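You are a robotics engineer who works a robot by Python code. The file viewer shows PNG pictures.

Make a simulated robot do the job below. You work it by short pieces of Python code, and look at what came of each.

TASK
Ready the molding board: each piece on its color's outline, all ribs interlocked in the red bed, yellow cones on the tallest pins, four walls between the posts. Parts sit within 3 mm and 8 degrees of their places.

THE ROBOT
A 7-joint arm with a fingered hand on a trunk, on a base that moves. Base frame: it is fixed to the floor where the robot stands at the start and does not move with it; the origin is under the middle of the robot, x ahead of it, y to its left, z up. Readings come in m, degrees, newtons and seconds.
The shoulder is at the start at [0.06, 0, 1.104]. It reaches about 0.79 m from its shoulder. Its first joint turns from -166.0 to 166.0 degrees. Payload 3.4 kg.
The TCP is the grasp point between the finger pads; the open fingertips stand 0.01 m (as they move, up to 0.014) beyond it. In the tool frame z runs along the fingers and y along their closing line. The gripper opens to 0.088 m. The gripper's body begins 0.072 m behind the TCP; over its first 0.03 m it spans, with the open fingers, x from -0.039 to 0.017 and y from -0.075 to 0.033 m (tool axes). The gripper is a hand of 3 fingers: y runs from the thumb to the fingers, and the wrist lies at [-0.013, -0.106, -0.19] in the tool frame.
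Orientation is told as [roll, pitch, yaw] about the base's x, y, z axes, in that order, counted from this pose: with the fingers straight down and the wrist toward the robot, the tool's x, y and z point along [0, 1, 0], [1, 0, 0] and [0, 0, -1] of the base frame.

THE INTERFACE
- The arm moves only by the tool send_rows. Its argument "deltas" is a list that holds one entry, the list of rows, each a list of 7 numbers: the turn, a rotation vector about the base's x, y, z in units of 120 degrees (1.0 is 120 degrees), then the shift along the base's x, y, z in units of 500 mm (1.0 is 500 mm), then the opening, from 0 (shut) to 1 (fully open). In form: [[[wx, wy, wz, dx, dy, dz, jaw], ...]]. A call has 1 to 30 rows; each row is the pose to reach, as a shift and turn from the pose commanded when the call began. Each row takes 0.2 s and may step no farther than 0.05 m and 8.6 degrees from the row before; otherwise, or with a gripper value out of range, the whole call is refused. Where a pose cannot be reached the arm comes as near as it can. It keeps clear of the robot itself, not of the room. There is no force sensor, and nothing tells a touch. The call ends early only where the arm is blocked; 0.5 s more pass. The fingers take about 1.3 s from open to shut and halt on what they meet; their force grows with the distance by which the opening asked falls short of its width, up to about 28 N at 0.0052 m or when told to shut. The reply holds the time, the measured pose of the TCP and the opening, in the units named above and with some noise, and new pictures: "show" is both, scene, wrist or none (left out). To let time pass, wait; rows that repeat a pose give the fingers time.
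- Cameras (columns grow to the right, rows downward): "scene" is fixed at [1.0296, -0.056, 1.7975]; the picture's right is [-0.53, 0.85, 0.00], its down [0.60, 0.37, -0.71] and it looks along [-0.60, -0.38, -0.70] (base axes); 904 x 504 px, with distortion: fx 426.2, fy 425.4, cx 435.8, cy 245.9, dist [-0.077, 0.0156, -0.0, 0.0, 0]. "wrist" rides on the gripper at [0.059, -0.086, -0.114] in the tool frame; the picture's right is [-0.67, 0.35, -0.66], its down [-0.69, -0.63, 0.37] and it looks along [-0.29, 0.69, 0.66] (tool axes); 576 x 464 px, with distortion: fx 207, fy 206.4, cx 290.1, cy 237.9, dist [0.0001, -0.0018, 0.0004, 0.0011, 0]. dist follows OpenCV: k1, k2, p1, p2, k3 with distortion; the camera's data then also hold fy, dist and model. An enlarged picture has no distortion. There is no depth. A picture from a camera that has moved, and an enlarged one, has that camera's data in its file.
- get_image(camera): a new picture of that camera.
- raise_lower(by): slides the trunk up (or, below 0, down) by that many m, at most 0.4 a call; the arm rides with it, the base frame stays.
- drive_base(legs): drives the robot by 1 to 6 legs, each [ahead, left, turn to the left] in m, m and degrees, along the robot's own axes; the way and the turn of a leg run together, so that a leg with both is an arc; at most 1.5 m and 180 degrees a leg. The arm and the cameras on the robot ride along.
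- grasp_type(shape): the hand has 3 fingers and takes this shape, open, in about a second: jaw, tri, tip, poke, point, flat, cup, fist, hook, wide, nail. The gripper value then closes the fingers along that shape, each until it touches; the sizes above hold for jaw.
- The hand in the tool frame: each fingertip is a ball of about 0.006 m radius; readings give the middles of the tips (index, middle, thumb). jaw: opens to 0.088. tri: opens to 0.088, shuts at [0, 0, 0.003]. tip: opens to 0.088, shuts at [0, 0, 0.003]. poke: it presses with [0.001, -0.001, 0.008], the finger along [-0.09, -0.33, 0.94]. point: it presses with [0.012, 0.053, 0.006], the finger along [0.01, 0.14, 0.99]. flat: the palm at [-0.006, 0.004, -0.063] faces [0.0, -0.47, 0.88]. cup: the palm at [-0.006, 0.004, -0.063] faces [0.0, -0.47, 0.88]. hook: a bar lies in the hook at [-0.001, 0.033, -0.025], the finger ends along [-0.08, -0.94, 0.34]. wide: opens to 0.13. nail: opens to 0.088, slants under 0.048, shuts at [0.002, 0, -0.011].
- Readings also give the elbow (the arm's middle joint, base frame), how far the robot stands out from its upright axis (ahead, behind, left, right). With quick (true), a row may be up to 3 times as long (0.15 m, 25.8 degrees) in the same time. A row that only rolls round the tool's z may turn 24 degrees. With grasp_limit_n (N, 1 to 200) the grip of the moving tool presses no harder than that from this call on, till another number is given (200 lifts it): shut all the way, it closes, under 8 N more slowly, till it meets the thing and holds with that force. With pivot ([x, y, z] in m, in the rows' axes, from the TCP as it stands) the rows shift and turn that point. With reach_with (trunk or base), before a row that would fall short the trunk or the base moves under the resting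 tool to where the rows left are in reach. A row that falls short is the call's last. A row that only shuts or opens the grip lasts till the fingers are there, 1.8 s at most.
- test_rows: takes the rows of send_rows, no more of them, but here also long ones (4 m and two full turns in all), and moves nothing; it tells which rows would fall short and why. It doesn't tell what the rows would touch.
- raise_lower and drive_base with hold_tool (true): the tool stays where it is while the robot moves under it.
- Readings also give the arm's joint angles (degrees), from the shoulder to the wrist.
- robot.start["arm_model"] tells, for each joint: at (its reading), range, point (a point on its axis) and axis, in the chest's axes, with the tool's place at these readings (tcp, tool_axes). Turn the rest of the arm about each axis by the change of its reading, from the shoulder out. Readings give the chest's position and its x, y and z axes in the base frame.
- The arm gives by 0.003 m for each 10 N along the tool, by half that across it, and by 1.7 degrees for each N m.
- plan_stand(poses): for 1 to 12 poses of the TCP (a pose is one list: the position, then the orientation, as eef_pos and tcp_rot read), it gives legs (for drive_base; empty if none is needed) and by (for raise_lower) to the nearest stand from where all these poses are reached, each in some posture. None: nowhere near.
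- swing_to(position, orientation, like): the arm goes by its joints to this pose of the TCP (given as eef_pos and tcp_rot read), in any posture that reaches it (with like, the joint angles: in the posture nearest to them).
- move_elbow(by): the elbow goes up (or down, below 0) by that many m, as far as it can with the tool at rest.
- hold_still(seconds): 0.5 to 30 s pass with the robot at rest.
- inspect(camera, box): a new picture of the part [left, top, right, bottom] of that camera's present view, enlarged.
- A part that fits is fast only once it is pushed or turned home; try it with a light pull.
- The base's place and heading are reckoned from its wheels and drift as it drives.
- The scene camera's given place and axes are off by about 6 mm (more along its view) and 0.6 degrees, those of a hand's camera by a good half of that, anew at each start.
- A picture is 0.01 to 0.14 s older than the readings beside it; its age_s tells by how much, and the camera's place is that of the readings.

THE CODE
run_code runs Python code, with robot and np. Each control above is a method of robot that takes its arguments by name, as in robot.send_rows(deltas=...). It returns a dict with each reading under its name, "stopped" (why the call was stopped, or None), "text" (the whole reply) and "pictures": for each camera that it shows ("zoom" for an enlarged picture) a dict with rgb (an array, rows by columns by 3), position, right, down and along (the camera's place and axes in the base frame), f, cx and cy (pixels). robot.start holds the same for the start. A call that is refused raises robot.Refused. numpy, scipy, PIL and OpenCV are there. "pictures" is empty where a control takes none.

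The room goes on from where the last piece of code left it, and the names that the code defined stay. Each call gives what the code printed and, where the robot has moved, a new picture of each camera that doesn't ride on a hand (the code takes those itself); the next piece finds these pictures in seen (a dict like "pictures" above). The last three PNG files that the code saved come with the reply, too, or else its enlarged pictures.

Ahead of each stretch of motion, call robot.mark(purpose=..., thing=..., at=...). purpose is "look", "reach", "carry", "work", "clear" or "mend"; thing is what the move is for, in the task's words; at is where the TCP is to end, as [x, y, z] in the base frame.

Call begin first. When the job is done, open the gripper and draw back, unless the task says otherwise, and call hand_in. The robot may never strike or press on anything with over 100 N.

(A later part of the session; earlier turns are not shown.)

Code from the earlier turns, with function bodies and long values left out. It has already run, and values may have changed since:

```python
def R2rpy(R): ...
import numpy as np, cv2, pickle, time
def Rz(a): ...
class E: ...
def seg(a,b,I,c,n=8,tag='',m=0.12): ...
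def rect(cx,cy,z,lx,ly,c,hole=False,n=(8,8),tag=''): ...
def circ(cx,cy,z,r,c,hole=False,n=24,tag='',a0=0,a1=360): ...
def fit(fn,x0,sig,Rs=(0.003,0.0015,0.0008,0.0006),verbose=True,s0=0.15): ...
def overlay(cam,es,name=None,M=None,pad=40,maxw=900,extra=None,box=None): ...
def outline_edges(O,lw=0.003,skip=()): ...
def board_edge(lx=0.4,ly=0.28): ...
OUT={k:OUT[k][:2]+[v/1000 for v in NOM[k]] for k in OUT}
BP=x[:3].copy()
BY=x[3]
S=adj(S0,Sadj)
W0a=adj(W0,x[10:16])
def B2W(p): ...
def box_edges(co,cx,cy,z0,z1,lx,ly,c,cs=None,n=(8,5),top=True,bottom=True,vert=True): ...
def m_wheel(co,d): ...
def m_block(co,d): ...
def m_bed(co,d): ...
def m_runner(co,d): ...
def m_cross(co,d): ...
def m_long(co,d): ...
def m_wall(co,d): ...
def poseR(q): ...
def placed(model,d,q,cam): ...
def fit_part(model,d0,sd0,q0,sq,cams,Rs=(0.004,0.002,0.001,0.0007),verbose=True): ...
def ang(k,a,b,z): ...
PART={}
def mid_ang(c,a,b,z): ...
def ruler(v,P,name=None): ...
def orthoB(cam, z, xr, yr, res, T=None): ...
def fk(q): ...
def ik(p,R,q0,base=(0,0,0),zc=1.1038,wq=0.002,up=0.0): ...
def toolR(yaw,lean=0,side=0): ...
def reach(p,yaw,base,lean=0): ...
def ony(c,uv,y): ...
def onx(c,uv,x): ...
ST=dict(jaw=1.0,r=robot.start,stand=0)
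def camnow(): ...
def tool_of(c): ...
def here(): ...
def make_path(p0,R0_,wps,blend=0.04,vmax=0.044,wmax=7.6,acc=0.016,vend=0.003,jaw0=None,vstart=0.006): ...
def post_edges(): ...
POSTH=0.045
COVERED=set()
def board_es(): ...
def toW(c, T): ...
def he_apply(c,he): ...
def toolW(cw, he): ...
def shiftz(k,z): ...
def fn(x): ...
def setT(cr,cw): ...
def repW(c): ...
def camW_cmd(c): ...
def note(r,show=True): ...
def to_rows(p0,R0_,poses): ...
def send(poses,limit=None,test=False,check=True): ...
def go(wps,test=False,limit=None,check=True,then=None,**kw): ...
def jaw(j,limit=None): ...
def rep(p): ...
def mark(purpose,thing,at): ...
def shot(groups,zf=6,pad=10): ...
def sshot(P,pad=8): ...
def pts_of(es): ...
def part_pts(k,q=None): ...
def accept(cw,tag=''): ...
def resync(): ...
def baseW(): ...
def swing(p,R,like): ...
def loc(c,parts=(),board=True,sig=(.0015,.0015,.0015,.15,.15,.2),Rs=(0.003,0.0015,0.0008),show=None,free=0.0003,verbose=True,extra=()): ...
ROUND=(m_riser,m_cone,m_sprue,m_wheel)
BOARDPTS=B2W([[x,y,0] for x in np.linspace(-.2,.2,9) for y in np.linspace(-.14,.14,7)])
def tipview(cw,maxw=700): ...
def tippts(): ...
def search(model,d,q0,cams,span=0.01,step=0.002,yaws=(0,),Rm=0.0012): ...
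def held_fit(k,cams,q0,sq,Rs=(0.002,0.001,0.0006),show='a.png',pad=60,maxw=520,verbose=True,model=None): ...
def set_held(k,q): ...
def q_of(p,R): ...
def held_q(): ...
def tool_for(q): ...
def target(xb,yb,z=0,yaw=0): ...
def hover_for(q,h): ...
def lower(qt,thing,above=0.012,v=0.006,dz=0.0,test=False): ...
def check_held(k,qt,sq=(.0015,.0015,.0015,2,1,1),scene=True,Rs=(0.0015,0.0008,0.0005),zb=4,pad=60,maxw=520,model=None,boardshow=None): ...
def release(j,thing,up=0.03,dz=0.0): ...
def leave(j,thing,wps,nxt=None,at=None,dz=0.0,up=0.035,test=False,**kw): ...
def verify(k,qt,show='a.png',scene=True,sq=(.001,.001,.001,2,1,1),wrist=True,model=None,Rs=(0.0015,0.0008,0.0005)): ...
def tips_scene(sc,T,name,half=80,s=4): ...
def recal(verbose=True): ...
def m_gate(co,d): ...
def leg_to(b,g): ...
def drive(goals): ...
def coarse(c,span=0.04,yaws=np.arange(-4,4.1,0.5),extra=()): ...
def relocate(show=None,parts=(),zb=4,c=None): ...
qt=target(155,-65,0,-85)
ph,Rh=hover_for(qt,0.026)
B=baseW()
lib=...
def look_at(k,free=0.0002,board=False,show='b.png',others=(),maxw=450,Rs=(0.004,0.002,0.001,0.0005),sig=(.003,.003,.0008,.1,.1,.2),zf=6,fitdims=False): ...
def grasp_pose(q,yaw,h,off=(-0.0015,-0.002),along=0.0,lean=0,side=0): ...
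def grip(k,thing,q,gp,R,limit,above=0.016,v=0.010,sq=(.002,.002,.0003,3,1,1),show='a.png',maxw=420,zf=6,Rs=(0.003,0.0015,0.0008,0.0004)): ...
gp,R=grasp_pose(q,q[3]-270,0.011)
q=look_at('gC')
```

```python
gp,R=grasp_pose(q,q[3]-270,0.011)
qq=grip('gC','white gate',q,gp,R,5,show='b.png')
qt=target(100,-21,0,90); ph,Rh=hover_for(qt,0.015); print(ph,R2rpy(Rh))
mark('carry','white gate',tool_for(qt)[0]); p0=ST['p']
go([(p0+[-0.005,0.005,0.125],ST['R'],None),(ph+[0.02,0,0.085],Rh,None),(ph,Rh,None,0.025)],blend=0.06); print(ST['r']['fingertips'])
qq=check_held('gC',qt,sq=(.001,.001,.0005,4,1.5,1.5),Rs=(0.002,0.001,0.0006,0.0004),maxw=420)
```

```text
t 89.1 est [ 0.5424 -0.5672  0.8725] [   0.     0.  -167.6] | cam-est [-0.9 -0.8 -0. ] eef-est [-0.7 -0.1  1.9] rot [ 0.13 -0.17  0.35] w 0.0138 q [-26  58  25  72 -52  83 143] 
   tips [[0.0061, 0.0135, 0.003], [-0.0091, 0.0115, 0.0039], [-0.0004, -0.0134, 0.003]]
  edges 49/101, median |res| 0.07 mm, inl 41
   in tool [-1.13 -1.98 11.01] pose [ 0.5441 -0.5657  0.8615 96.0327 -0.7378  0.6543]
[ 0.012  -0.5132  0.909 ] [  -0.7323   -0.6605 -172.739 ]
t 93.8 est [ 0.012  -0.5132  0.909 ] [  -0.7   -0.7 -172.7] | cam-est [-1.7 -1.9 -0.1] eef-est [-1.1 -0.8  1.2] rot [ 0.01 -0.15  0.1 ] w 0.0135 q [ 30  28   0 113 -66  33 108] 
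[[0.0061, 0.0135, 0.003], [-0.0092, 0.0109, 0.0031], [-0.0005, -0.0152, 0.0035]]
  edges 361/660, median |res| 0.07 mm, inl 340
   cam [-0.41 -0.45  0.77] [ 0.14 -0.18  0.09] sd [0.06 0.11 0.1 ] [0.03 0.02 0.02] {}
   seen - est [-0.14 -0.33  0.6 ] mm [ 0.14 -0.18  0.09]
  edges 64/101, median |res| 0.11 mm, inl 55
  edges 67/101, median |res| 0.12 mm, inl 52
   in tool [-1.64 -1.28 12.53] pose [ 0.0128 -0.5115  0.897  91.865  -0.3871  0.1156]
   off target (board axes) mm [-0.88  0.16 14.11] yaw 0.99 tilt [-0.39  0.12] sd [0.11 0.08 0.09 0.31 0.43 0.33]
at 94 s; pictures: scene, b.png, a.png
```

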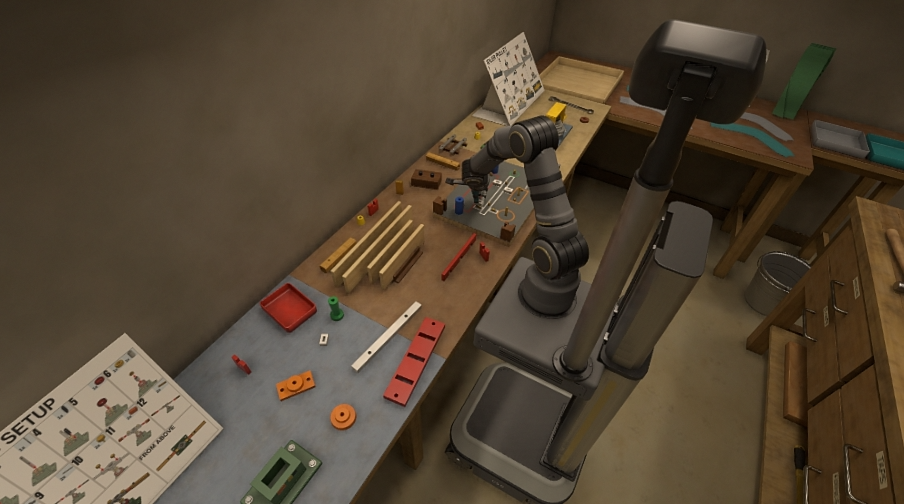

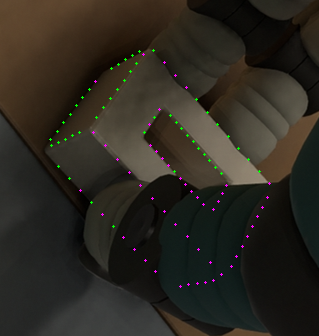

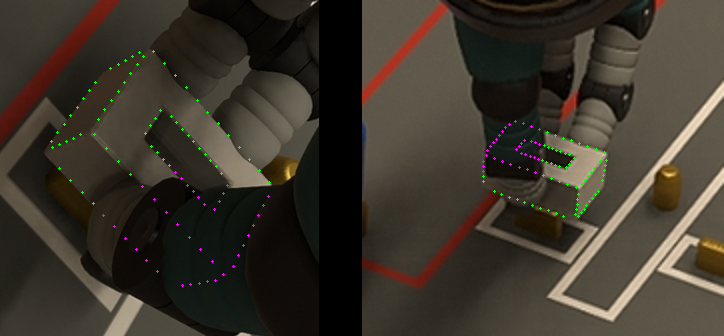

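```python
lower(qt,'white gate',0.011,dz=0.0); print(ST['r']['fingertips'])
qq=check_held('gC',qt,sq=(.001,.001,.001,4,2,2),Rs=(0.002,0.001,0.0006,0.0004),maxw=420)
```

```text
t 94.9 est [ 0.0128 -0.5137  0.8955] [  -1.    -0.8 -173.6] | cam-est [-0.3  0.6  0.8] eef-est [-0.8  0.3  0.8] rot [ 0.2  -0.01  0.06] w 0.0135 q [ 29  30  -1 113 -67  33 112] 
[[0.0061, 0.0135, 0.003], [-0.0092, 0.0109, 0.0031], [-0.0005, -0.0152, 0.0035]]
  edges 332/660, median |res| 0.07 mm, inl 291
   cam [-0.07  0.14  0.58] [ 0.22 -0.12 -0.05] sd [0.08 0.11 0.1 ] [0.03 0.02 0.02] {}
   seen - est [0.2  0.65 0.59] mm [ 0.22 -0.12 -0.05]
  edges 51/101, median |res| 0.05 mm, inl 48
  edges 67/101, median |res| 0.11 mm, inl 43
   in tool [-1.47 -1.39 12.4 ] pose [ 0.0141 -0.5112  0.8837 90.8906  0.1784  0.2405]
   off target (board axes) mm [0.37 0.53 0.73] yaw 0.02 tilt [0.18 0.24] sd [0.12 0.12 0.1  0.39 0.43 0.42]
at 95 s; pictures: scene, a.png
```

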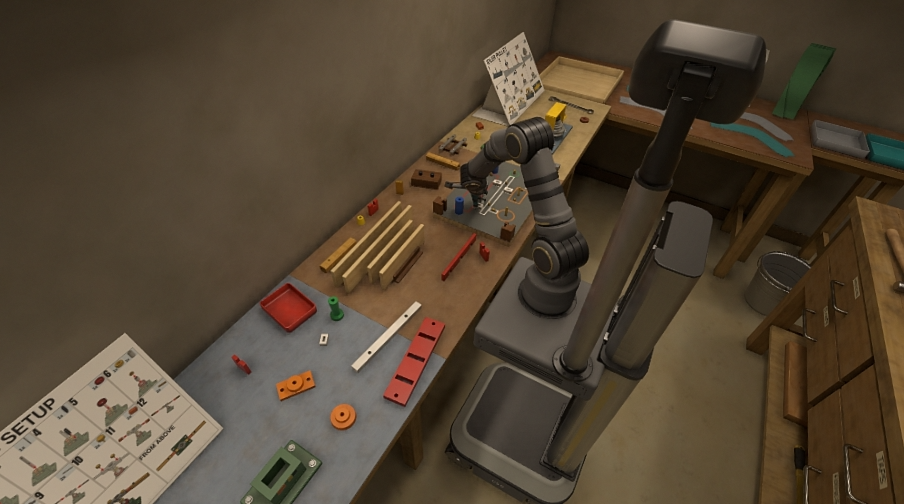

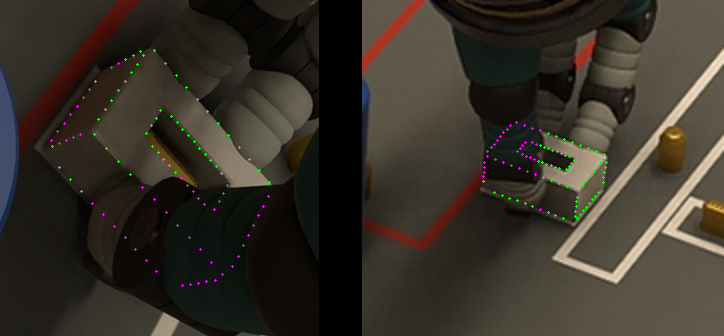

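```python
leave(0.39,'white gate',None,up=0.04); COVERED.add('g4'); verify('gC',qt); recal()
q=PART['gD']['q']; gp,R=grasp_pose(q,q[3]+90,0.011); print(R2rpy(R))
mark('reach','white gate',gp); go([(ST['p']+[0.02,0,0.065],None,None),(gp+[-0.005,0.005,0.135],R,0.39),(gp+[0,0,0.028],R,0.39,0.03)],blend=0.06,vstart=0.012)
q=look_at('gD')
```

```text
t 97.3 est [ 0.013 -0.513  0.936] [  -1.2   -0.7 -173.7] | cam-est [ 0.4 -0.4 -1.5] eef-est [ 0.1  0.5 -1.2] rot [-0.05  0.05  0.01] w 0.0329 q [ 31  24   1 113 -61  36 103] 
   seen - est [ 0.61  0.04 -1.65] mm [-0.05  0.04  0.04]
  edges 80/101, median |res| 0.06 mm, inl 76
  edges 101/101, median |res| 0.08 mm, inl 78
   gC seated off (board axes) mm [ 0.25  0.49 -0.4 ] yaw 0.35 tilt [ 0.   -0.33]
psi -1.84 t [0.0073 0.019  0.001 ] rms [0.67 0.6  0.31]
[  0.       0.     -57.6545]
t 102.9 est [ 0.6762 -0.605   0.9002] [  0.    0.  -57.7] | cam-est [-0.9 -1.6  1.5] eef-est [-0.6 -1.3  1.4] rot [-0.06  0.06  0.06] w 0.0329 q [-17  50  32  84 -69  25  57] 
  edges 86/101, median |res| 0.05 mm, inl 86
   gD seen - expected [ 0.92 -0.24 -0.86 -0.04]
at 103 s; pictures: scene, a.png, b.png
```

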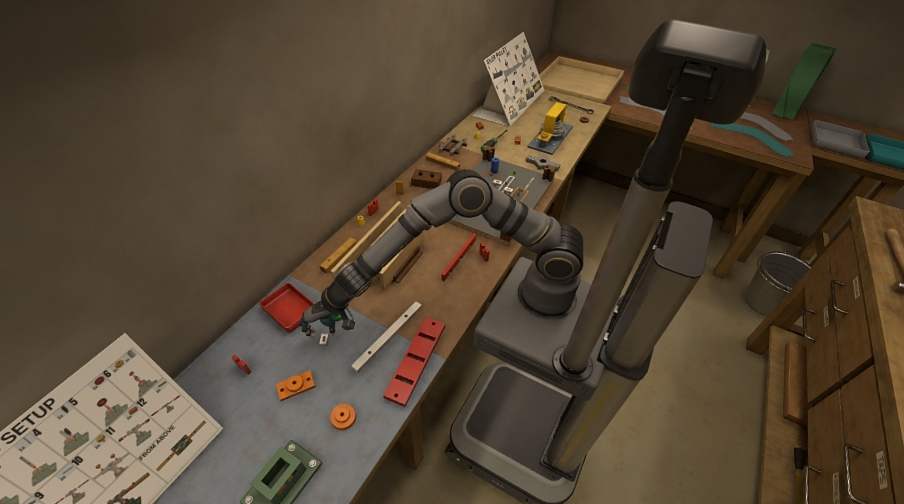

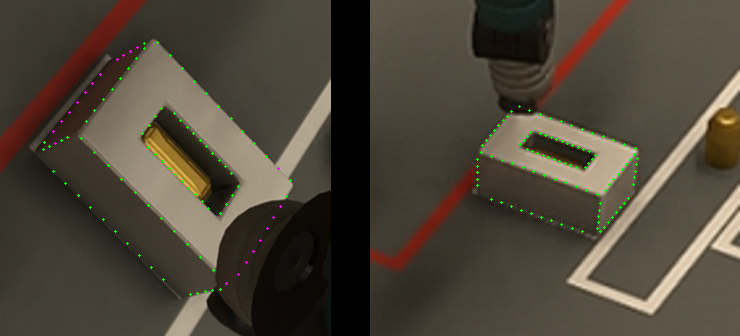

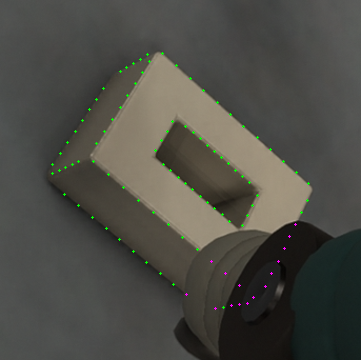

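```python
gp,R=grasp_pose(q,q[3]+90,0.0108)
qq=grip('gD','white gate',q,gp,R,5,show='b.png',sq=(.002,.002,.0003,4,1,1))
qt=target(90,31,0,90); ph,Rh=hover_for(qt,0.015); print(ph,R2rpy(Rh))
mark('carry','white gate',tool_for(qt)[0]); p0=ST['p']
go([(p0+[-0.003,0.003,0.13],ST['R'],None),(ph+[0.02,-0.005,0.085],Rh,None),(ph,Rh,None,0.025)],blend=0.06); print(ST['r']['fingertips'])
qq=check_held('gD',qt,sq=(.001,.001,.0008,4,1.5,1.5),Rs=(0.002,0.001,0.0006,0.0004),maxw=420)
```

```text
t 105.3 est [ 0.6772 -0.6053  0.8712] [  0.    0.  -57.7] | cam-est [-1.3 -0.9  0.2] eef-est [ 0.  -0.8  2.1] rot [-0.04  0.08  0.01] w 0.0133 q [-20  54  28  83 -72  22  62] 
   tips [[0.0045, 0.014, 0.0044], [-0.0094, 0.0125, 0.0027], [-0.0003, -0.0142, 0.0034]]
  edges 45/101, median |res| 0.03 mm, inl 41
   in tool [-2.16 -0.31 10.74] pose [   0.6752   -0.6062    0.8604 -153.008     0.2718    0.4722]
[ 0.0028 -0.4621  0.9087] [  -0.445     0.3144 -173.808 ]
t 110.8 est [ 0.0028 -0.4621  0.9087] [  -0.4    0.3 -173.8] | cam-est [-0.9 -1.7  2.4] eef-est [-2.  -0.   4.1] rot [-0.23 -0.02  0.08] w 0.0135 q [ 34  22  -3 122 -70  27 110] 
[[0.005, 0.0127, 0.0034], [-0.0094, 0.0125, 0.0027], [-0.0003, -0.0142, 0.0034]]
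  edges 434/612, median |res| 0.07 mm, inl 400
   cam [-1.43 -0.56  2.8 ] [-0.13 -0.05  0.03] sd [0.07 0.11 0.09] [0.04 0.02 0.01] {}
   seen - est [-1.35 -0.86  2.6 ] mm [-0.13 -0.05  0.03]
  edges 65/101, median |res| 0.09 mm, inl 63
  edges 66/101, median |res| 0.09 mm, inl 53
   in tool [-1.97 -0.39 10.67] pose [ 0.0017 -0.4609  0.9006 93.074  -0.3392  1.2777]
   off target (board axes) mm [-1.26 -1.04 17.67] yaw 2.20 tilt [-0.34  1.28] sd [0.11 0.08 0.1  0.31 0.41 0.34]
at 111 s; pictures: scene, b.png, a.png
```

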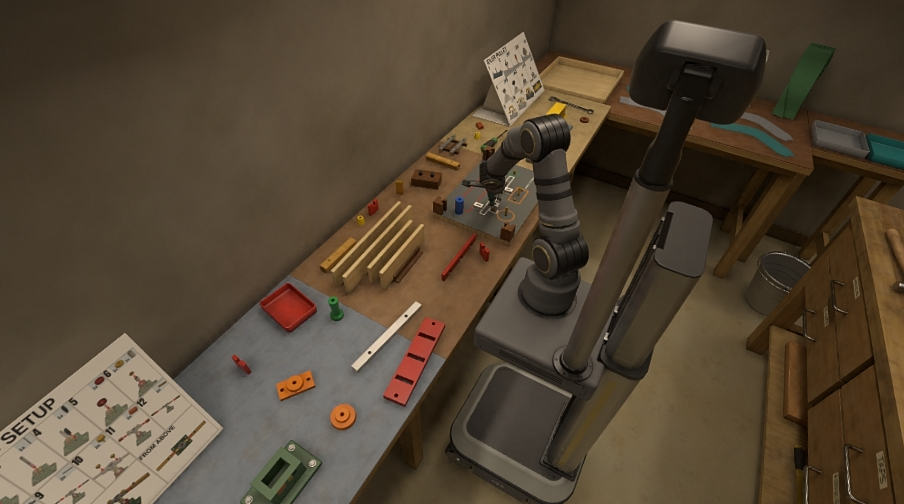

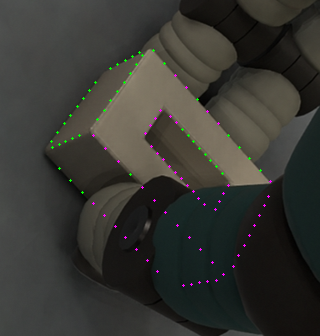

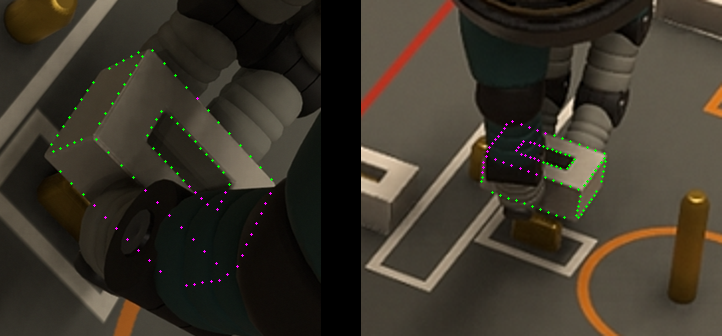

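```python
lower(qt,'white gate',0.011,dz=0.0); print(ST['r']['fingertips'])
qq=check_held('gD',qt,sq=(.001,.001,.001,4,2,2),Rs=(0.002,0.001,0.0006,0.0004),maxw=420)
B=baseW()
for name,p,yaws in [('run',PART['runner']['q'][:3]+[0,0,.011],[-95]),('bed',PART['bed']['q'][:3]+[0,0,.011],[-81]),('runT',B2W([.001,.005,.011]),[-89]),('bedT',B2W([.02,-.065,.011]),[-89])]:
    for y in yaws:
        D,(q,e,pts)=reach(p,y,B); print(name,y,'D %.3f'%D,'err %.1f'%e,np.round(q),pts[3])
```

```text
t 112.9 est [ 0.0027 -0.4621  0.8935] [  -1.6    0.1 -176. ] | cam-est [ 0.6  0.4 -1.2] eef-est [1.4 0.5 0.5] rot [-0.18  0.09 -0.07] w 0.0138 q [ 31  26  -4 121 -72  29 116] 
[[0.005, 0.0127, 0.0034], [-0.0094, 0.0125, 0.0027], [0.0002, -0.0142, 0.0024]]
  edges 402/612, median |res| 0.06 mm, inl 370
   cam [ 0.53  0.45 -0.85] [-0.13  0.01 -0.06] sd [0.08 0.1  0.09] [0.03 0.02 0.02] {}
   seen - est [ 0.57  0.28 -0.96] mm [-0.13  0.01 -0.06]
  edges 63/101, median |res| 0.06 mm, inl 62
  edges 68/101, median |res| 0.10 mm, inl 48
   in tool [-1.68 -0.33 10.16] pose [ 0.0035 -0.4599  0.8825 91.545   0.04    0.4517]
   off target (board axes) mm [ 0.54 -0.06 -0.47] yaw 0.67 tilt [0.04 0.45] sd [0.11 0.1  0.1  0.34 0.4  0.37]
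run -95 D 0.340 err 0.0 [-99.  42. -50. 122. -15.  13.  82.] [ 0.4894 -0.1606  1.2838]
bed -81 D 0.289 err 0.0 [-127.   42.  -61.  134.   10.    8.   61.] [ 0.4647 -0.0766  1.2855]
runT -89 D 0.453 err 0.0 [  63.   43.    1.   90.   53.   41. -103.] [ 0.1193 -0.2625  1.2717]
bedT -89 D 0.474 err 0.0 [ 54.  47.  -0.  83.  52.  38. -93.] [ 0.1279 -0.2959  1.2578]
at 113 s; pictures: scene, a.png
```

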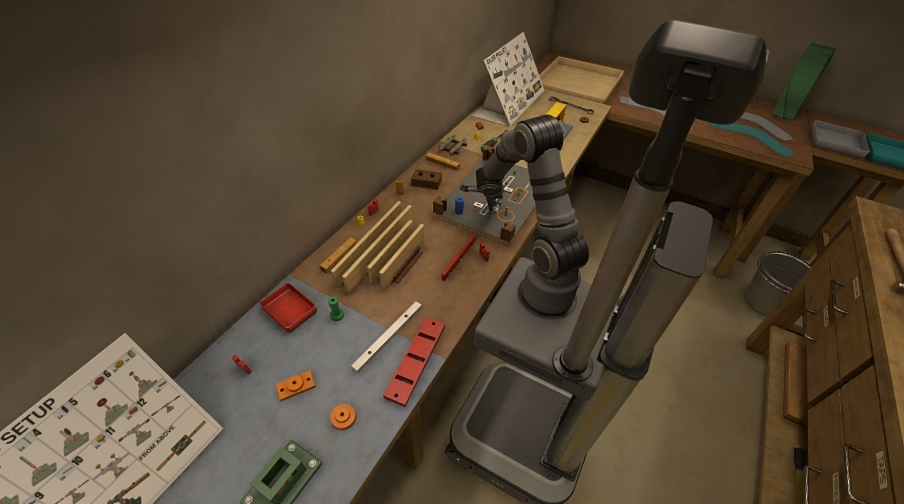

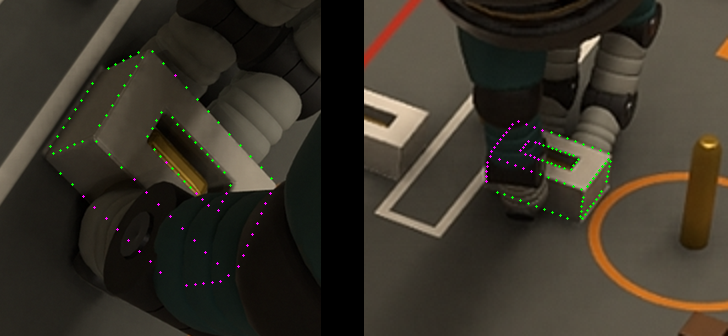

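```python
_verify=verify
def verify(k,qt,**kw):
    q=_verify(k,qt,**kw)
    if kw.get('wrist',True): ST['p']=ST['p']+[0,0,0.0015]   # the arm lags by this after rising
    return q
leave(0.39,'white gate',None,up=0.04); COVERED.add('g2'); verify('gD',qt); recal()
PART['runner']['d']=np.array([.2477,.02,.0158,.07,-.07,.0046]); PART['bed']['d']=np.array([.2399,.0556,.0158,.108,-.108,.0047,-.065,0,.065,.0115,.0455])
q=PART['runner']['q']; gp,R=grasp_pose(q,q[3]-90,0.0115,off=(-0.001,-0.001))
mark('reach','white runner',gp); go([(ST['p']+[0.02,-0.005,0.06],None,None),(np.array([0.30,-0.525,1.0]),None,None),(gp+[-0.01,-0.005,0.11],R,0.42),(gp+[0,0,0.032],R,0.42,0.03)],blend=0.07,vstart=0.012)
q=look_at('runner',maxw=900,zf=4)
```

```text
t 115.2 est [ 0.0033 -0.4619  0.9326] [  -1.5    0.1 -176. ] | cam-est [-0.1  0.2 -1. ] eef-est [ 0.1  0.1 -0.7] rot [ 0.01 -0.03  0.04] w 0.0344 q [ 34  19  -2 121 -63  32 105] 
   seen - est [-0.04 -0.3  -1.76] mm [-0.08  0.02  0.02]
  edges 86/101, median |res| 0.06 mm, inl 85
  edges 98/101, median |res| 0.08 mm, inl 76
   gD seated off (board axes) mm [ 0.68  0.21 -0.3 ] yaw 0.29 tilt [0.29 0.14]
psi -1.85 t [0.0073 0.019  0.001 ] rms [0.59 0.55 0.36]
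t 120.1 est [ 0.5756 -0.4726  0.9047] [  0.    0.  -95.3] | cam-est [ 1.4 -0.9 -0.8] eef-est [-0.  -0.8 -1. ] rot [-0.08  0.11  0.17] w 0.0363 q [-17  28  38 122 -83  47 123] 
  edges 112/134, median |res| 0.04 mm, inl 109
   runner seen - expected [-0.22 -1.52  0.31 -0.28]
at 120 s; pictures: scene, a.png, b.png
```

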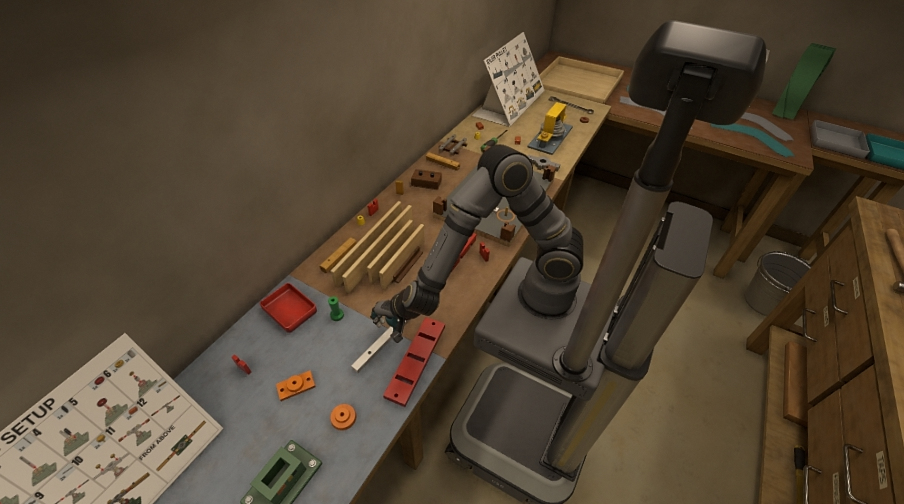

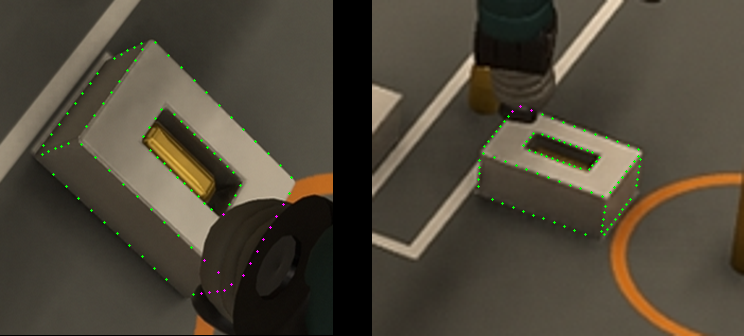

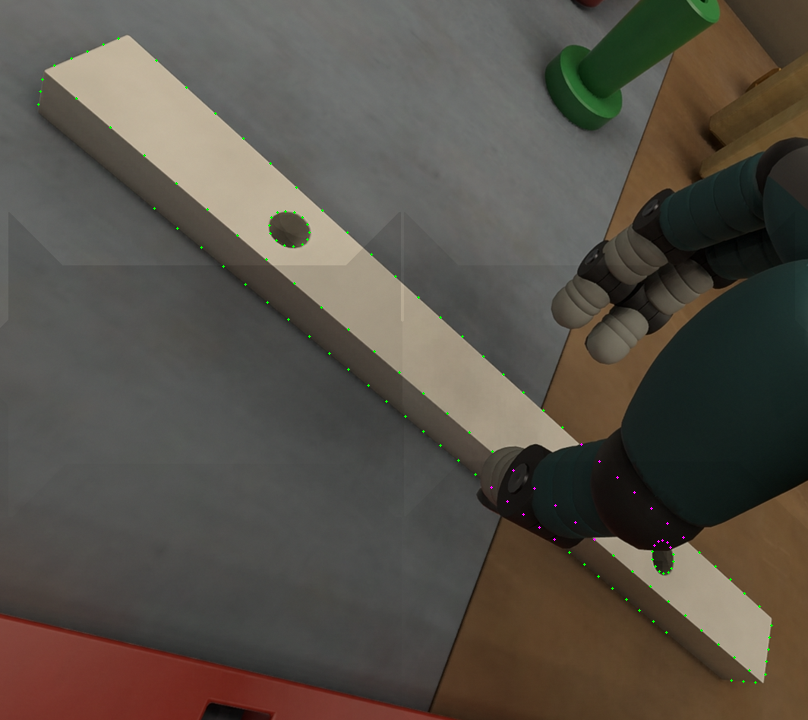

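```python
lib=r'''
def draft_edges(co,lx,ly,h,i,c,cs,n=(30,6),vert=True):
    es=rect(0,0,h,lx,ly,c,False,n,'top')+box_edges(co,0,0,0,h,lx-2*i,ly-2*i,cs,None,n,top=False,vert=False)
    if vert:
      for sx in(-1,1):
        for sy in(-1,1):
            vx,vy=co[0]*sx>lx/2,co[1]*sy>ly/2
            if vx!=vy: es.append(seg([sx*(lx/2-i),sy*(ly/2-i),0],[sx*lx/2,sy*ly/2,h],[0,-sy,0] if vx else [-sx,0,0],cs,4,'vert',0.2))
    return es
def m_runner(co,d): return draft_edges(co,d[0],d[1],d[2],d[6],'white','whiteany')+circ(d[3],0,d[2],d[5],'white',True,20,'hole')+circ(d[4],0,d[2],d[5],'white',True,20,'hole')
def m_bed(co,d):
    es=draft_edges(co,d[0],d[1],d[2],d[11],'red','red',(30,10))+circ(d[3],0,d[2],d[5],'red',True,20,'hole')+circ(d[4],0,d[2],d[5],'red',True,20,'hole')
    for x in d[6:9]: es+=rect(x,0,d[2],d[9],d[10],'red',True,(3,8),'slot')
    return es
'''
open('lib16.py','w').write(lib); exec(lib)
PART['runner']['m']=m_runner; PART['bed']['m']=m_bed; PART['bed']['d']=np.r_[PART['bed']['d'][:11],0.0007]
d0=np.r_[PART['runner']['d'][:6],0.0007]; d0[2]=0.016
qq,dd,sd,Ms,ce=fit_part(m_runner,d0,[.0005,.0003,0,0,0,.0003,.0005],np.r_[q,0,0],[.002,.002,.001,1,.3,.3],[ST['lastc']],Rs=(0.0015,0.0008,0.0005)); print(qq,dd*1000); PART['runner']['d']=dd; q=qq[:4]
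gp,R=grasp_pose(q,q[3]-90,0.0115,off=(-0.001,-0.001))
qq=grip('runner','white runner',q,gp,R,8,above=0.02,show='b.png',sq=(.002,.002,.0005,4,1,1),zf=4,maxw=600,Rs=(0.006,0.003,0.0015,0.0008,0.0004))
```

```text
edges 128/150, median |res| 0.02 mm, inl 125
[ 0.5744 -0.473   0.8615 -5.4762 -0.0003 -0.1123] [247.7176  20.01    16.      70.     -70.       4.6891   0.4011]
t 122.9 est [ 0.5753 -0.474   0.873 ] [  0.    0.  -95.5] | cam-est [ 0.2 -0.2  0.2] eef-est [-0.5 -0.8  1.1] rot [-0.01  0.26 -0.11] w 0.0151 q [-20  34  35 121 -90  47 129] 
   tips [[0.0045, 0.0121, 0.003], [-0.0085, 0.0139, 0.0038], [0.0003, -0.0151, 0.0032]]
  edges 136/150, median |res| 0.03 mm, inl 134
   in tool [-0.61 -1.18 12.03] pose [ 0.5748 -0.4728  0.8609 -6.0851  0.6648 -0.2282]
at 123 s; pictures: scene, b.png
```

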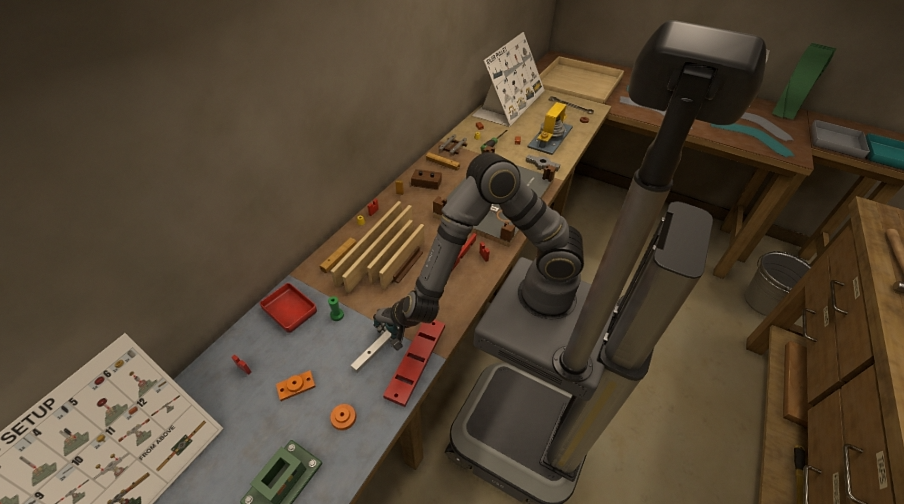

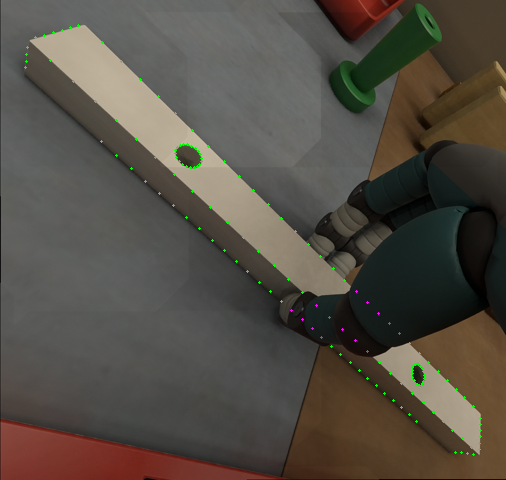

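```python
qt=target(1,5,0,0); ph,Rh=hover_for(qt,0.026); print(ph,R2rpy(Rh))
mark('carry','white runner',tool_for(qt)[0]); p0=ST['p']
go([(p0+[-0.003,-0.005,0.13],ST['R'],None),(np.array([0.28,-0.535,1.015]),None,None),(ph+[0.005,-0.002,0.085],Rh,None),(ph,Rh,None,0.02)],blend=0.06,acc=0.012); print(ST['r']['fingertips'])
qq=check_held('runner',qt,sq=(.002,.002,.001,4,2,3),Rs=(0.008,0.004,0.002,0.001,0.0005),maxw=650,pad=30)
```

```text
[-0.085  -0.4882  0.921 ] [ -0.2352  -0.6624 -88.5171]
t 128.9 est [-0.085  -0.4882  0.921 ] [ -0.2  -0.7 -88.5] | cam-est [-0.2 -0.7 -0.5] eef-est [-0.8  0.5 -0.9] rot [-0.01  0.18  0.11] w 0.0151 q [  31   50  -44   90   82   63 -110] 
[[0.0045, 0.0121, 0.003], [-0.0085, 0.0139, 0.0038], [-0.0015, -0.0154, 0.0014]]
  edges 301/564, median |res| 0.10 mm, inl 262
   cam [-0.11 -0.85 -0.81] [-0.01  0.3   0.07] sd [0.11 0.1  0.1 ] [0.03 0.02 0.02] {}
   seen - est [-0.57 -0.94 -0.51] mm [-0.01  0.3   0.07]
  edges 136/150, median |res| 0.03 mm, inl 135
  edges 103/156, median |res| 0.09 mm, inl 91
   in tool [-1.12 -1.59 12.18] pose [-0.0868 -0.4878  0.9083  1.1566  1.0847  0.063 ]
   off target (board axes) mm [-1.16 -0.53 25.33] yaw 0.28 tilt [1.08 0.06] sd [0.05 0.05 0.05 0.02 0.17 0.03]
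at 129 s; pictures: scene, a.png
```

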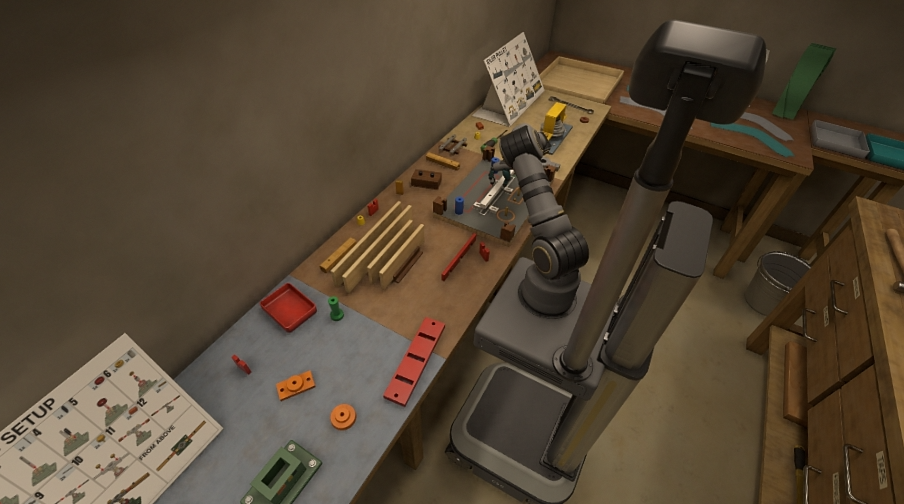

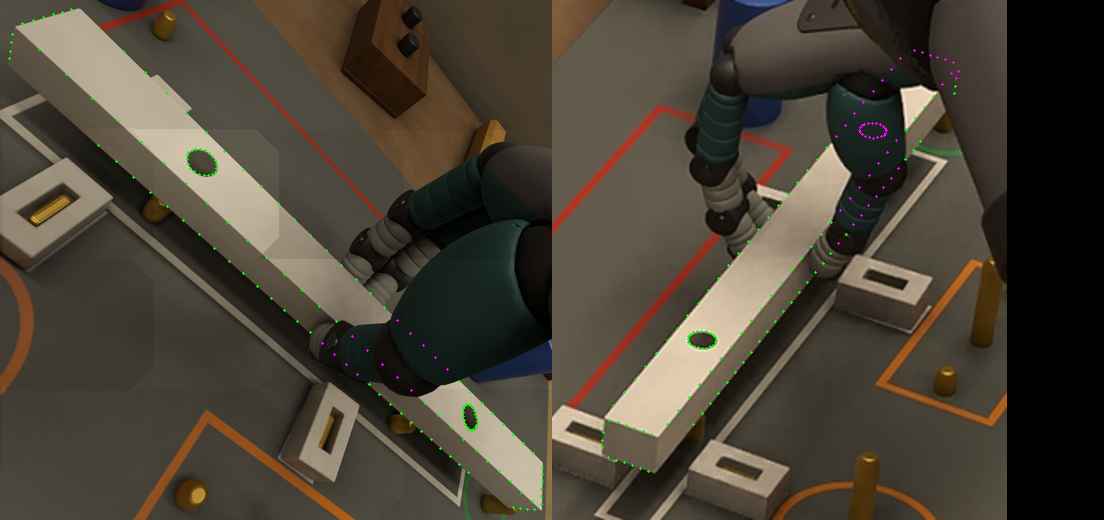

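```python
lower(qt,'white runner',0.016,v=0.006,dz=0.0); print(ST['r']['fingertips'])
qq=check_held('runner',qt,sq=(.002,.002,.003,2,2,2),Rs=(0.004,0.002,0.001,0.0005),maxw=600,pad=30)
```

```text
t 130.4 est [-0.0844 -0.4884  0.8951] [ -0.5  -1.7 -88.7] | cam-est [ 1.2  1.  -0.4] eef-est [-0.1  1.6 -0.5] rot [ 0.02 -0.12 -0.25] w 0.0151 q [  32   52  -42   91   86   61 -114] 
[[0.0045, 0.0121, 0.003], [-0.0092, 0.0133, 0.0028], [-0.0015, -0.0154, 0.0014]]
  edges 261/564, median |res| 0.09 mm, inl 238
   cam [1.33 0.14 0.15] [-0.06 -0.01 -0.21] sd [0.1  0.08 0.1 ] [0.03 0.02 0.02] {}
   seen - est [1.02 0.23 0.23] mm [-0.06 -0.01 -0.21]
  edges 131/150, median |res| 0.07 mm, inl 115
  edges 100/156, median |res| 0.12 mm, inl 72
   in tool [-1.43 -1.68 12.05] pose [-0.0849 -0.4869  0.8833  0.8382 -0.0957  0.2395]
   off target (board axes) mm [0.72 0.31 0.37] yaw -0.04 tilt [-0.1   0.24] sd [0.05 0.07 0.05 0.02 0.21 0.03]
at 130 s; pictures: scene, a.png
```

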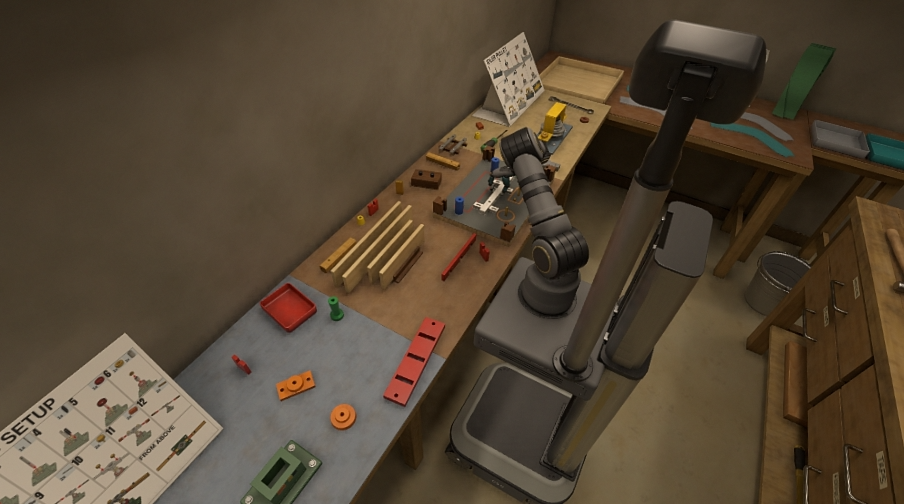

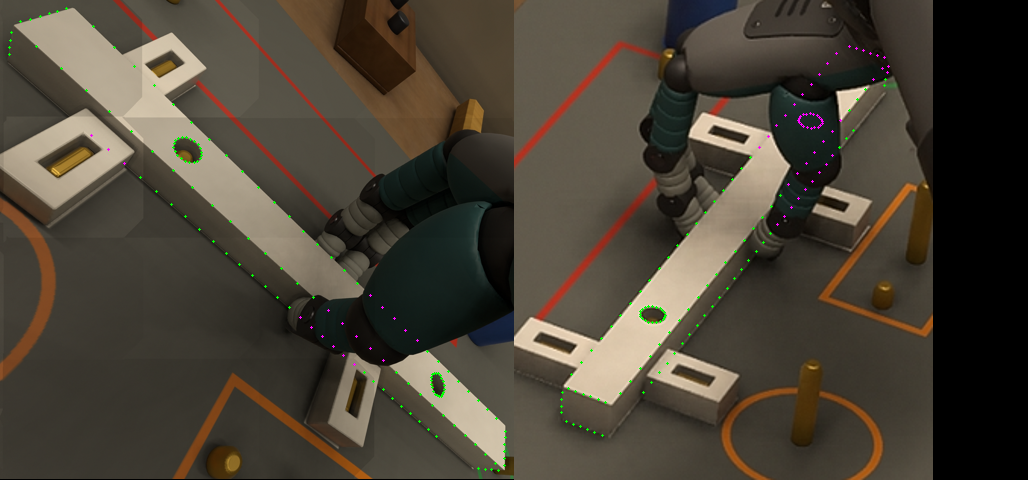

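```python
leave(0.42,'white runner',None,up=0.04); verify('runner',qt,sq=(.001,.001,.001,1,1,.5)); COVERED.add('runner'); recal()
cRun=camW_cmd(shot([(BOARDPTS,4)])); 
q=PART['bed']['q']; gp,R=grasp_pose(q,q[3]-90,0.0125,off=(-0.001,-0.001))
mark('reach','red bed',gp); go([(ST['p']+[0.02,-0.005,0.06],None,None),(np.array([0.30,-0.52,1.0]),None,None),(np.array([0.52,-0.45,0.995]),None,None),(gp+[-0.005,-0.005,0.10],R,0.85),(gp+[0,0,0.034],R,0.85,0.03)],blend=0.07,vstart=0.012); print(ST['r']['fingertips'])
q=look_at('bed',maxw=800,zf=4)
```

```text
t 132.8 est [-0.0834 -0.4882  0.9354] [ -0.5  -1.8 -88.9] | cam-est [ 0.6  0.9 -2.2] eef-est [-0.   0.7 -0.1] rot [ 0.08 -0.11 -0.07] w 0.0343 q [  31   47  -44   91   82   63 -110] 
   seen - est [-0.16  0.54 -1.53] mm [ 0.02  0.01 -0.08]
  edges 131/150, median |res| 0.05 mm, inl 129
  edges 127/156, median |res| 0.11 mm, inl 95
   runner seated off (board axes) mm [ 0.72  0.06 -0.11] yaw 0.09 tilt [0.56 0.03]
psi -1.85 t [0.0072 0.0189 0.0011] rms [0.53 0.51 0.35]
t 139.2 est [ 0.5949 -0.3743  0.9077] [  0.    0.  -81.1] | cam-est [ 2.7 -0.7  0.2] eef-est [ 1.6 -0.5  1.5] rot [ 0.08 -0.22  0.06] w 0.0759 q [-11  26  58 135 -90  51 129] 
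[[0.0044, 0.0424, 0.0043], [-0.0092, 0.0426, 0.0034], [-0.0008, -0.0439, 0.0033]]
  edges 190/224, median |res| 0.08 mm, inl 165
   bed seen - expected [-1.87 -1.41 -0.17  0.02]
at 139 s; pictures: scene, a.png, b.png
```

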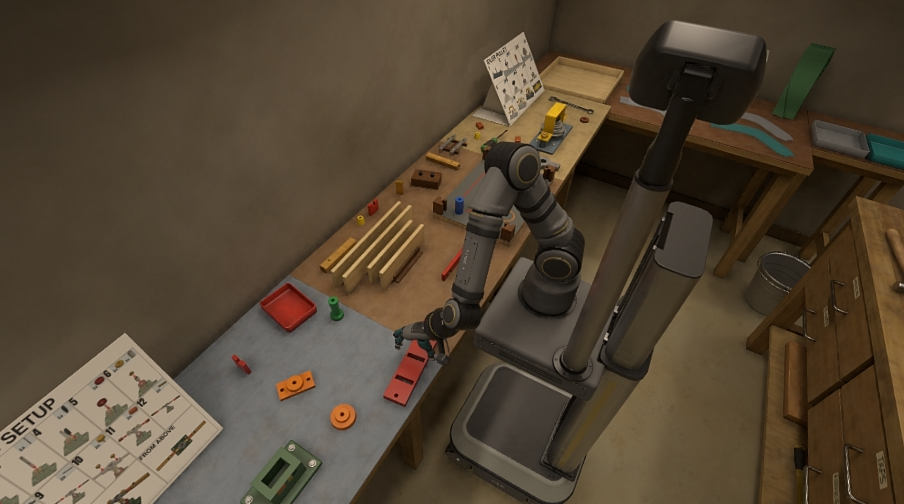

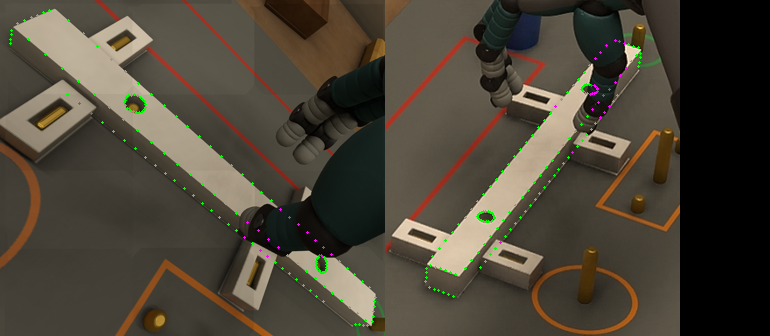

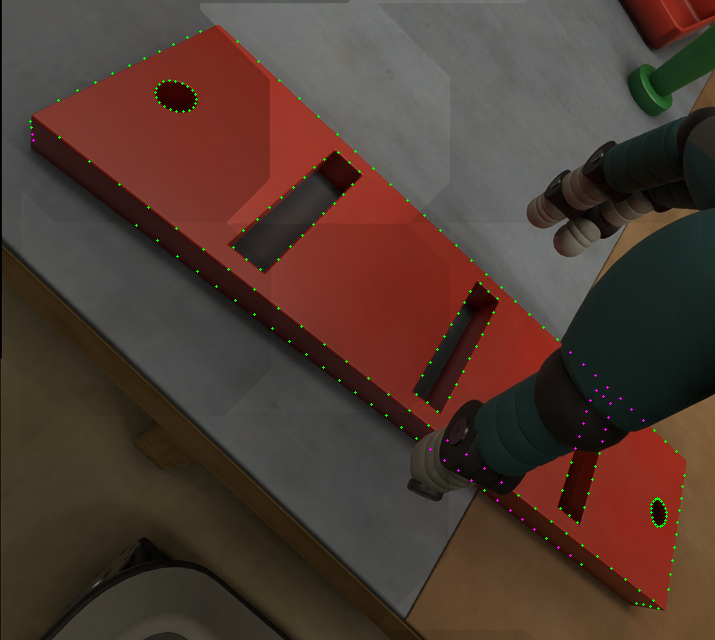

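```python
d0=PART['bed']['d'].copy(); d0[2]=0.016; d0[11]=0.0004
qq,dd,sd,Ms,ce=fit_part(m_bed,d0,[.0005,.0003,0,0,0,.0003,.0003,.0003,.0003,.0003,.0003,.0004],np.r_[q,0,0],[.002,.002,.001,1,.3,.3],[ST['lastc']],Rs=(0.0015,0.0008,0.0005)); print(qq,dd*1000); PART['bed']['d']=dd; q=qq[:4]
gp,R=grasp_pose(q,q[3]-90,0.012,off=(-0.001,-0.001))
qq=grip('bed','red bed',q,gp,R,12,above=0.02,show='b.png',sq=(.002,.002,.0005,4,1,1),zf=4,maxw=600,Rs=(0.006,0.003,0.0015,0.0008,0.0004))
# posts as a further reference, from pictures already taken
def fn(x):
    global POSTH; POSTH=x[0]; es=[]
    for e in post_edges(): es.append(E(e.P+e.I*x[1],e.T,e.I,e.c,e.tag).tf(Rz(BY),BP+Rz(BY)@[x[2],x[3],0]))
    return [(S,es),(W0a,es),(cRun,es)]
x,sd,Ms=fit(fn,[0.045,0,0,0],[0.001,0.0003,0.0003,0.0003],Rs=(0.0015,0.0008,0.0005)); print(x*1000,sd*1000)
```

```text
edges 188/224, median |res| 0.03 mm, inl 188
[ 0.592  -0.375   0.8607  8.8239 -0.0109  0.1766] [ 239.7972   55.5499   16.      108.     -108.        4.7167  -64.9589    0.0125   65.0636   11.5897   45.5928    0.0291]
t 142.1 est [ 0.5932 -0.3758  0.8727] [  0.    0.  -81.2] | cam-est [-0.  -0.3 -0.1] eef-est [0.1 0.8 1.9] rot [ 0.14 -0.16  0.25] w 0.0526 q [-16  34  52 134 -99  53 137] 
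   tips [[0.0053, 0.0305, 0.0038], [-0.0087, 0.0303, 0.0026], [-0.0001, -0.0339, 0.003]]
  edges 184/224, median |res| 0.04 mm, inl 184
   in tool [ 0.35 -2.16 12.21] pose [ 0.5932 -0.3737  0.8605  8.6647 -0.0254  0.1962]
  edges 128/128, median |res| 0.12 mm, inl 97
  edges 39/128, median |res| 0.08 mm, inl 37
  edges 0/128, median |res| -1.00 mm, inl 0
[44.7087 -0.1779  0.1776 -0.106 ] [0.0485 0.0282 0.0483 0.042 ]
at 142 s; pictures: scene, b.png
```

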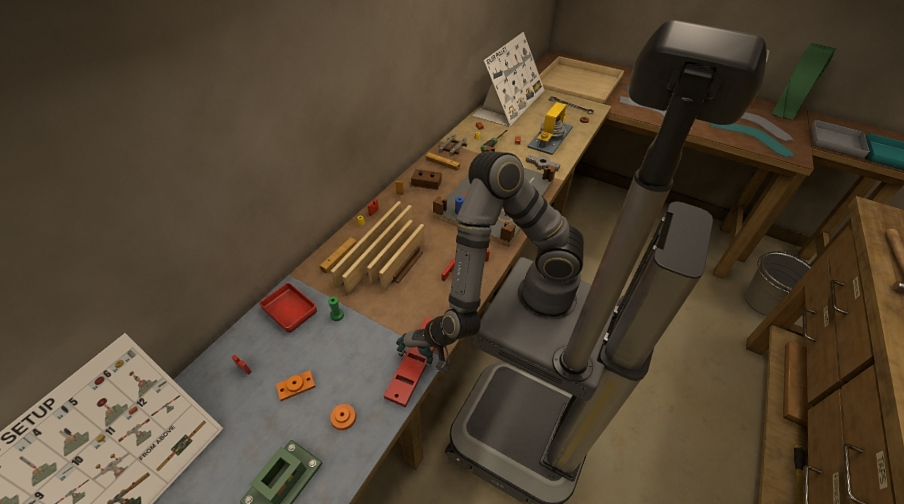

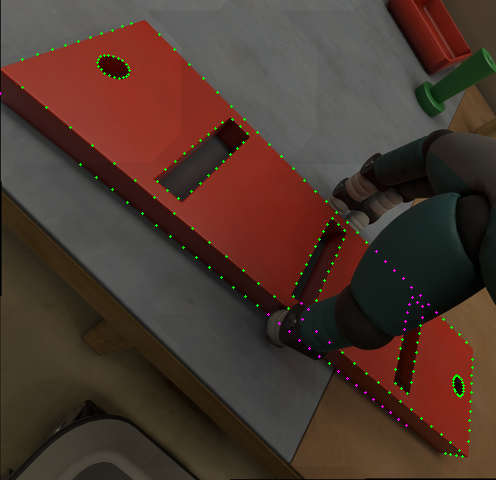

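```python
POSTH=0.0448; USEPOSTS=True
lib=r'''
def board_es():
    es=[e.tf(Rz(BY),BP) for e in outline_edges(OUT,0.0031,COVERED)+board_edge()+[E(e.P-e.I*0.00015,e.T,e.I,e.c,e.tag) for e in post_edges()]]
    for k,P in PART.items():
        if P.get('done') and k!=ST.get('held_now') and not P.get('noref'): es+=[e for e in placed(P['m'],P['d'],P['q'],S) if e.tag in('top','hole','slot')]
    return es
BOARDPTS=np.vstack([B2W([[x,y,0] for x in np.linspace(-.2,.2,9) for y in np.linspace(-.14,.14,7)]),B2W([[x,y,0.045] for x in(-.2,.2) for y in(-.14,.14)])])
'''
open('lib17.py','w').write(lib); exec(lib)
print({k:P.get('done') for k,P in PART.items()})
qt=target(19.8,-65,0,0); ph,Rh=hover_for(qt,0.066); print(ph,R2rpy(Rh))
mark('carry','red bed',tool_for(qt)[0]); p0=ST['p']
go([(p0+[0.0,-0.012,0.125],ST['R'],None),(np.array([0.44,-0.50,1.02]),None,None),(np.array([0.25,-0.55,1.025]),None,None),(ph+[0.005,0,0.06],Rh,None),(ph,Rh,None,0.015)],blend=0.06,acc=0.010); print(ST['r']['fingertips'])
qq=check_held('bed',qt,sq=(.002,.002,.001,4,2,4),Rs=(0.008,0.004,0.002,0.001,0.0005),maxw=650,pad=30,boardshow='b.png')
```

```text
{'gA': True, 'gB': True, 'gC': True, 'gD': True, 'rA': True, 'rB': True, 'coneA': None, 'coneB': None, 'sprue': None, 'wheel': None, 'block': None, 'cr1': None, 'cr2': None, 'cr3': None, 'bed': None, 'runner': True, 'w1': None, 'w2': None, 'w3': None, 'w4': None, 'long': None}
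[-0.0661 -0.5591  0.9611] [  0.1963   0.0248 -88.9669]
t 148.3 est [-0.0661 -0.5591  0.9611] [  0.2   0.  -89. ] | cam-est [-0.1  0.7 -1.2] eef-est [-0.2  0.5  0.6] rot [ 0.21 -0.18  0.29] w 0.05 q [ 31  45 -34  80  69  56 -92] 
[[0.0053, 0.0305, 0.0038], [-0.0087, 0.0303, 0.0026], [-0.0001, -0.0339, 0.003]]
  edges 523/1016, median |res| 0.08 mm, inl 483
   cam [-0.4  -0.54  0.42] [ 0.3  -0.09  0.27] sd [0.07 0.12 0.07] [0.04 0.02 0.01] {}
   seen - est [ 0.17 -0.23 -0.1 ] mm [ 0.3  -0.09  0.27]
  edges 196/224, median |res| 0.08 mm, inl 185
  edges 185/234, median |res| 0.23 mm, inl 136
   in tool [ 0.05 -2.23 12.26] pose [-0.0659 -0.557   0.9488  1.0026  0.2939 -0.3223]
   off target (board axes) mm [-0.12 -0.09 65.86] yaw 0.13 tilt [ 0.29 -0.32] sd [0.03 0.04 0.03 0.02 0.09 0.02]
at 148 s; pictures: scene, b.png, a.png
```

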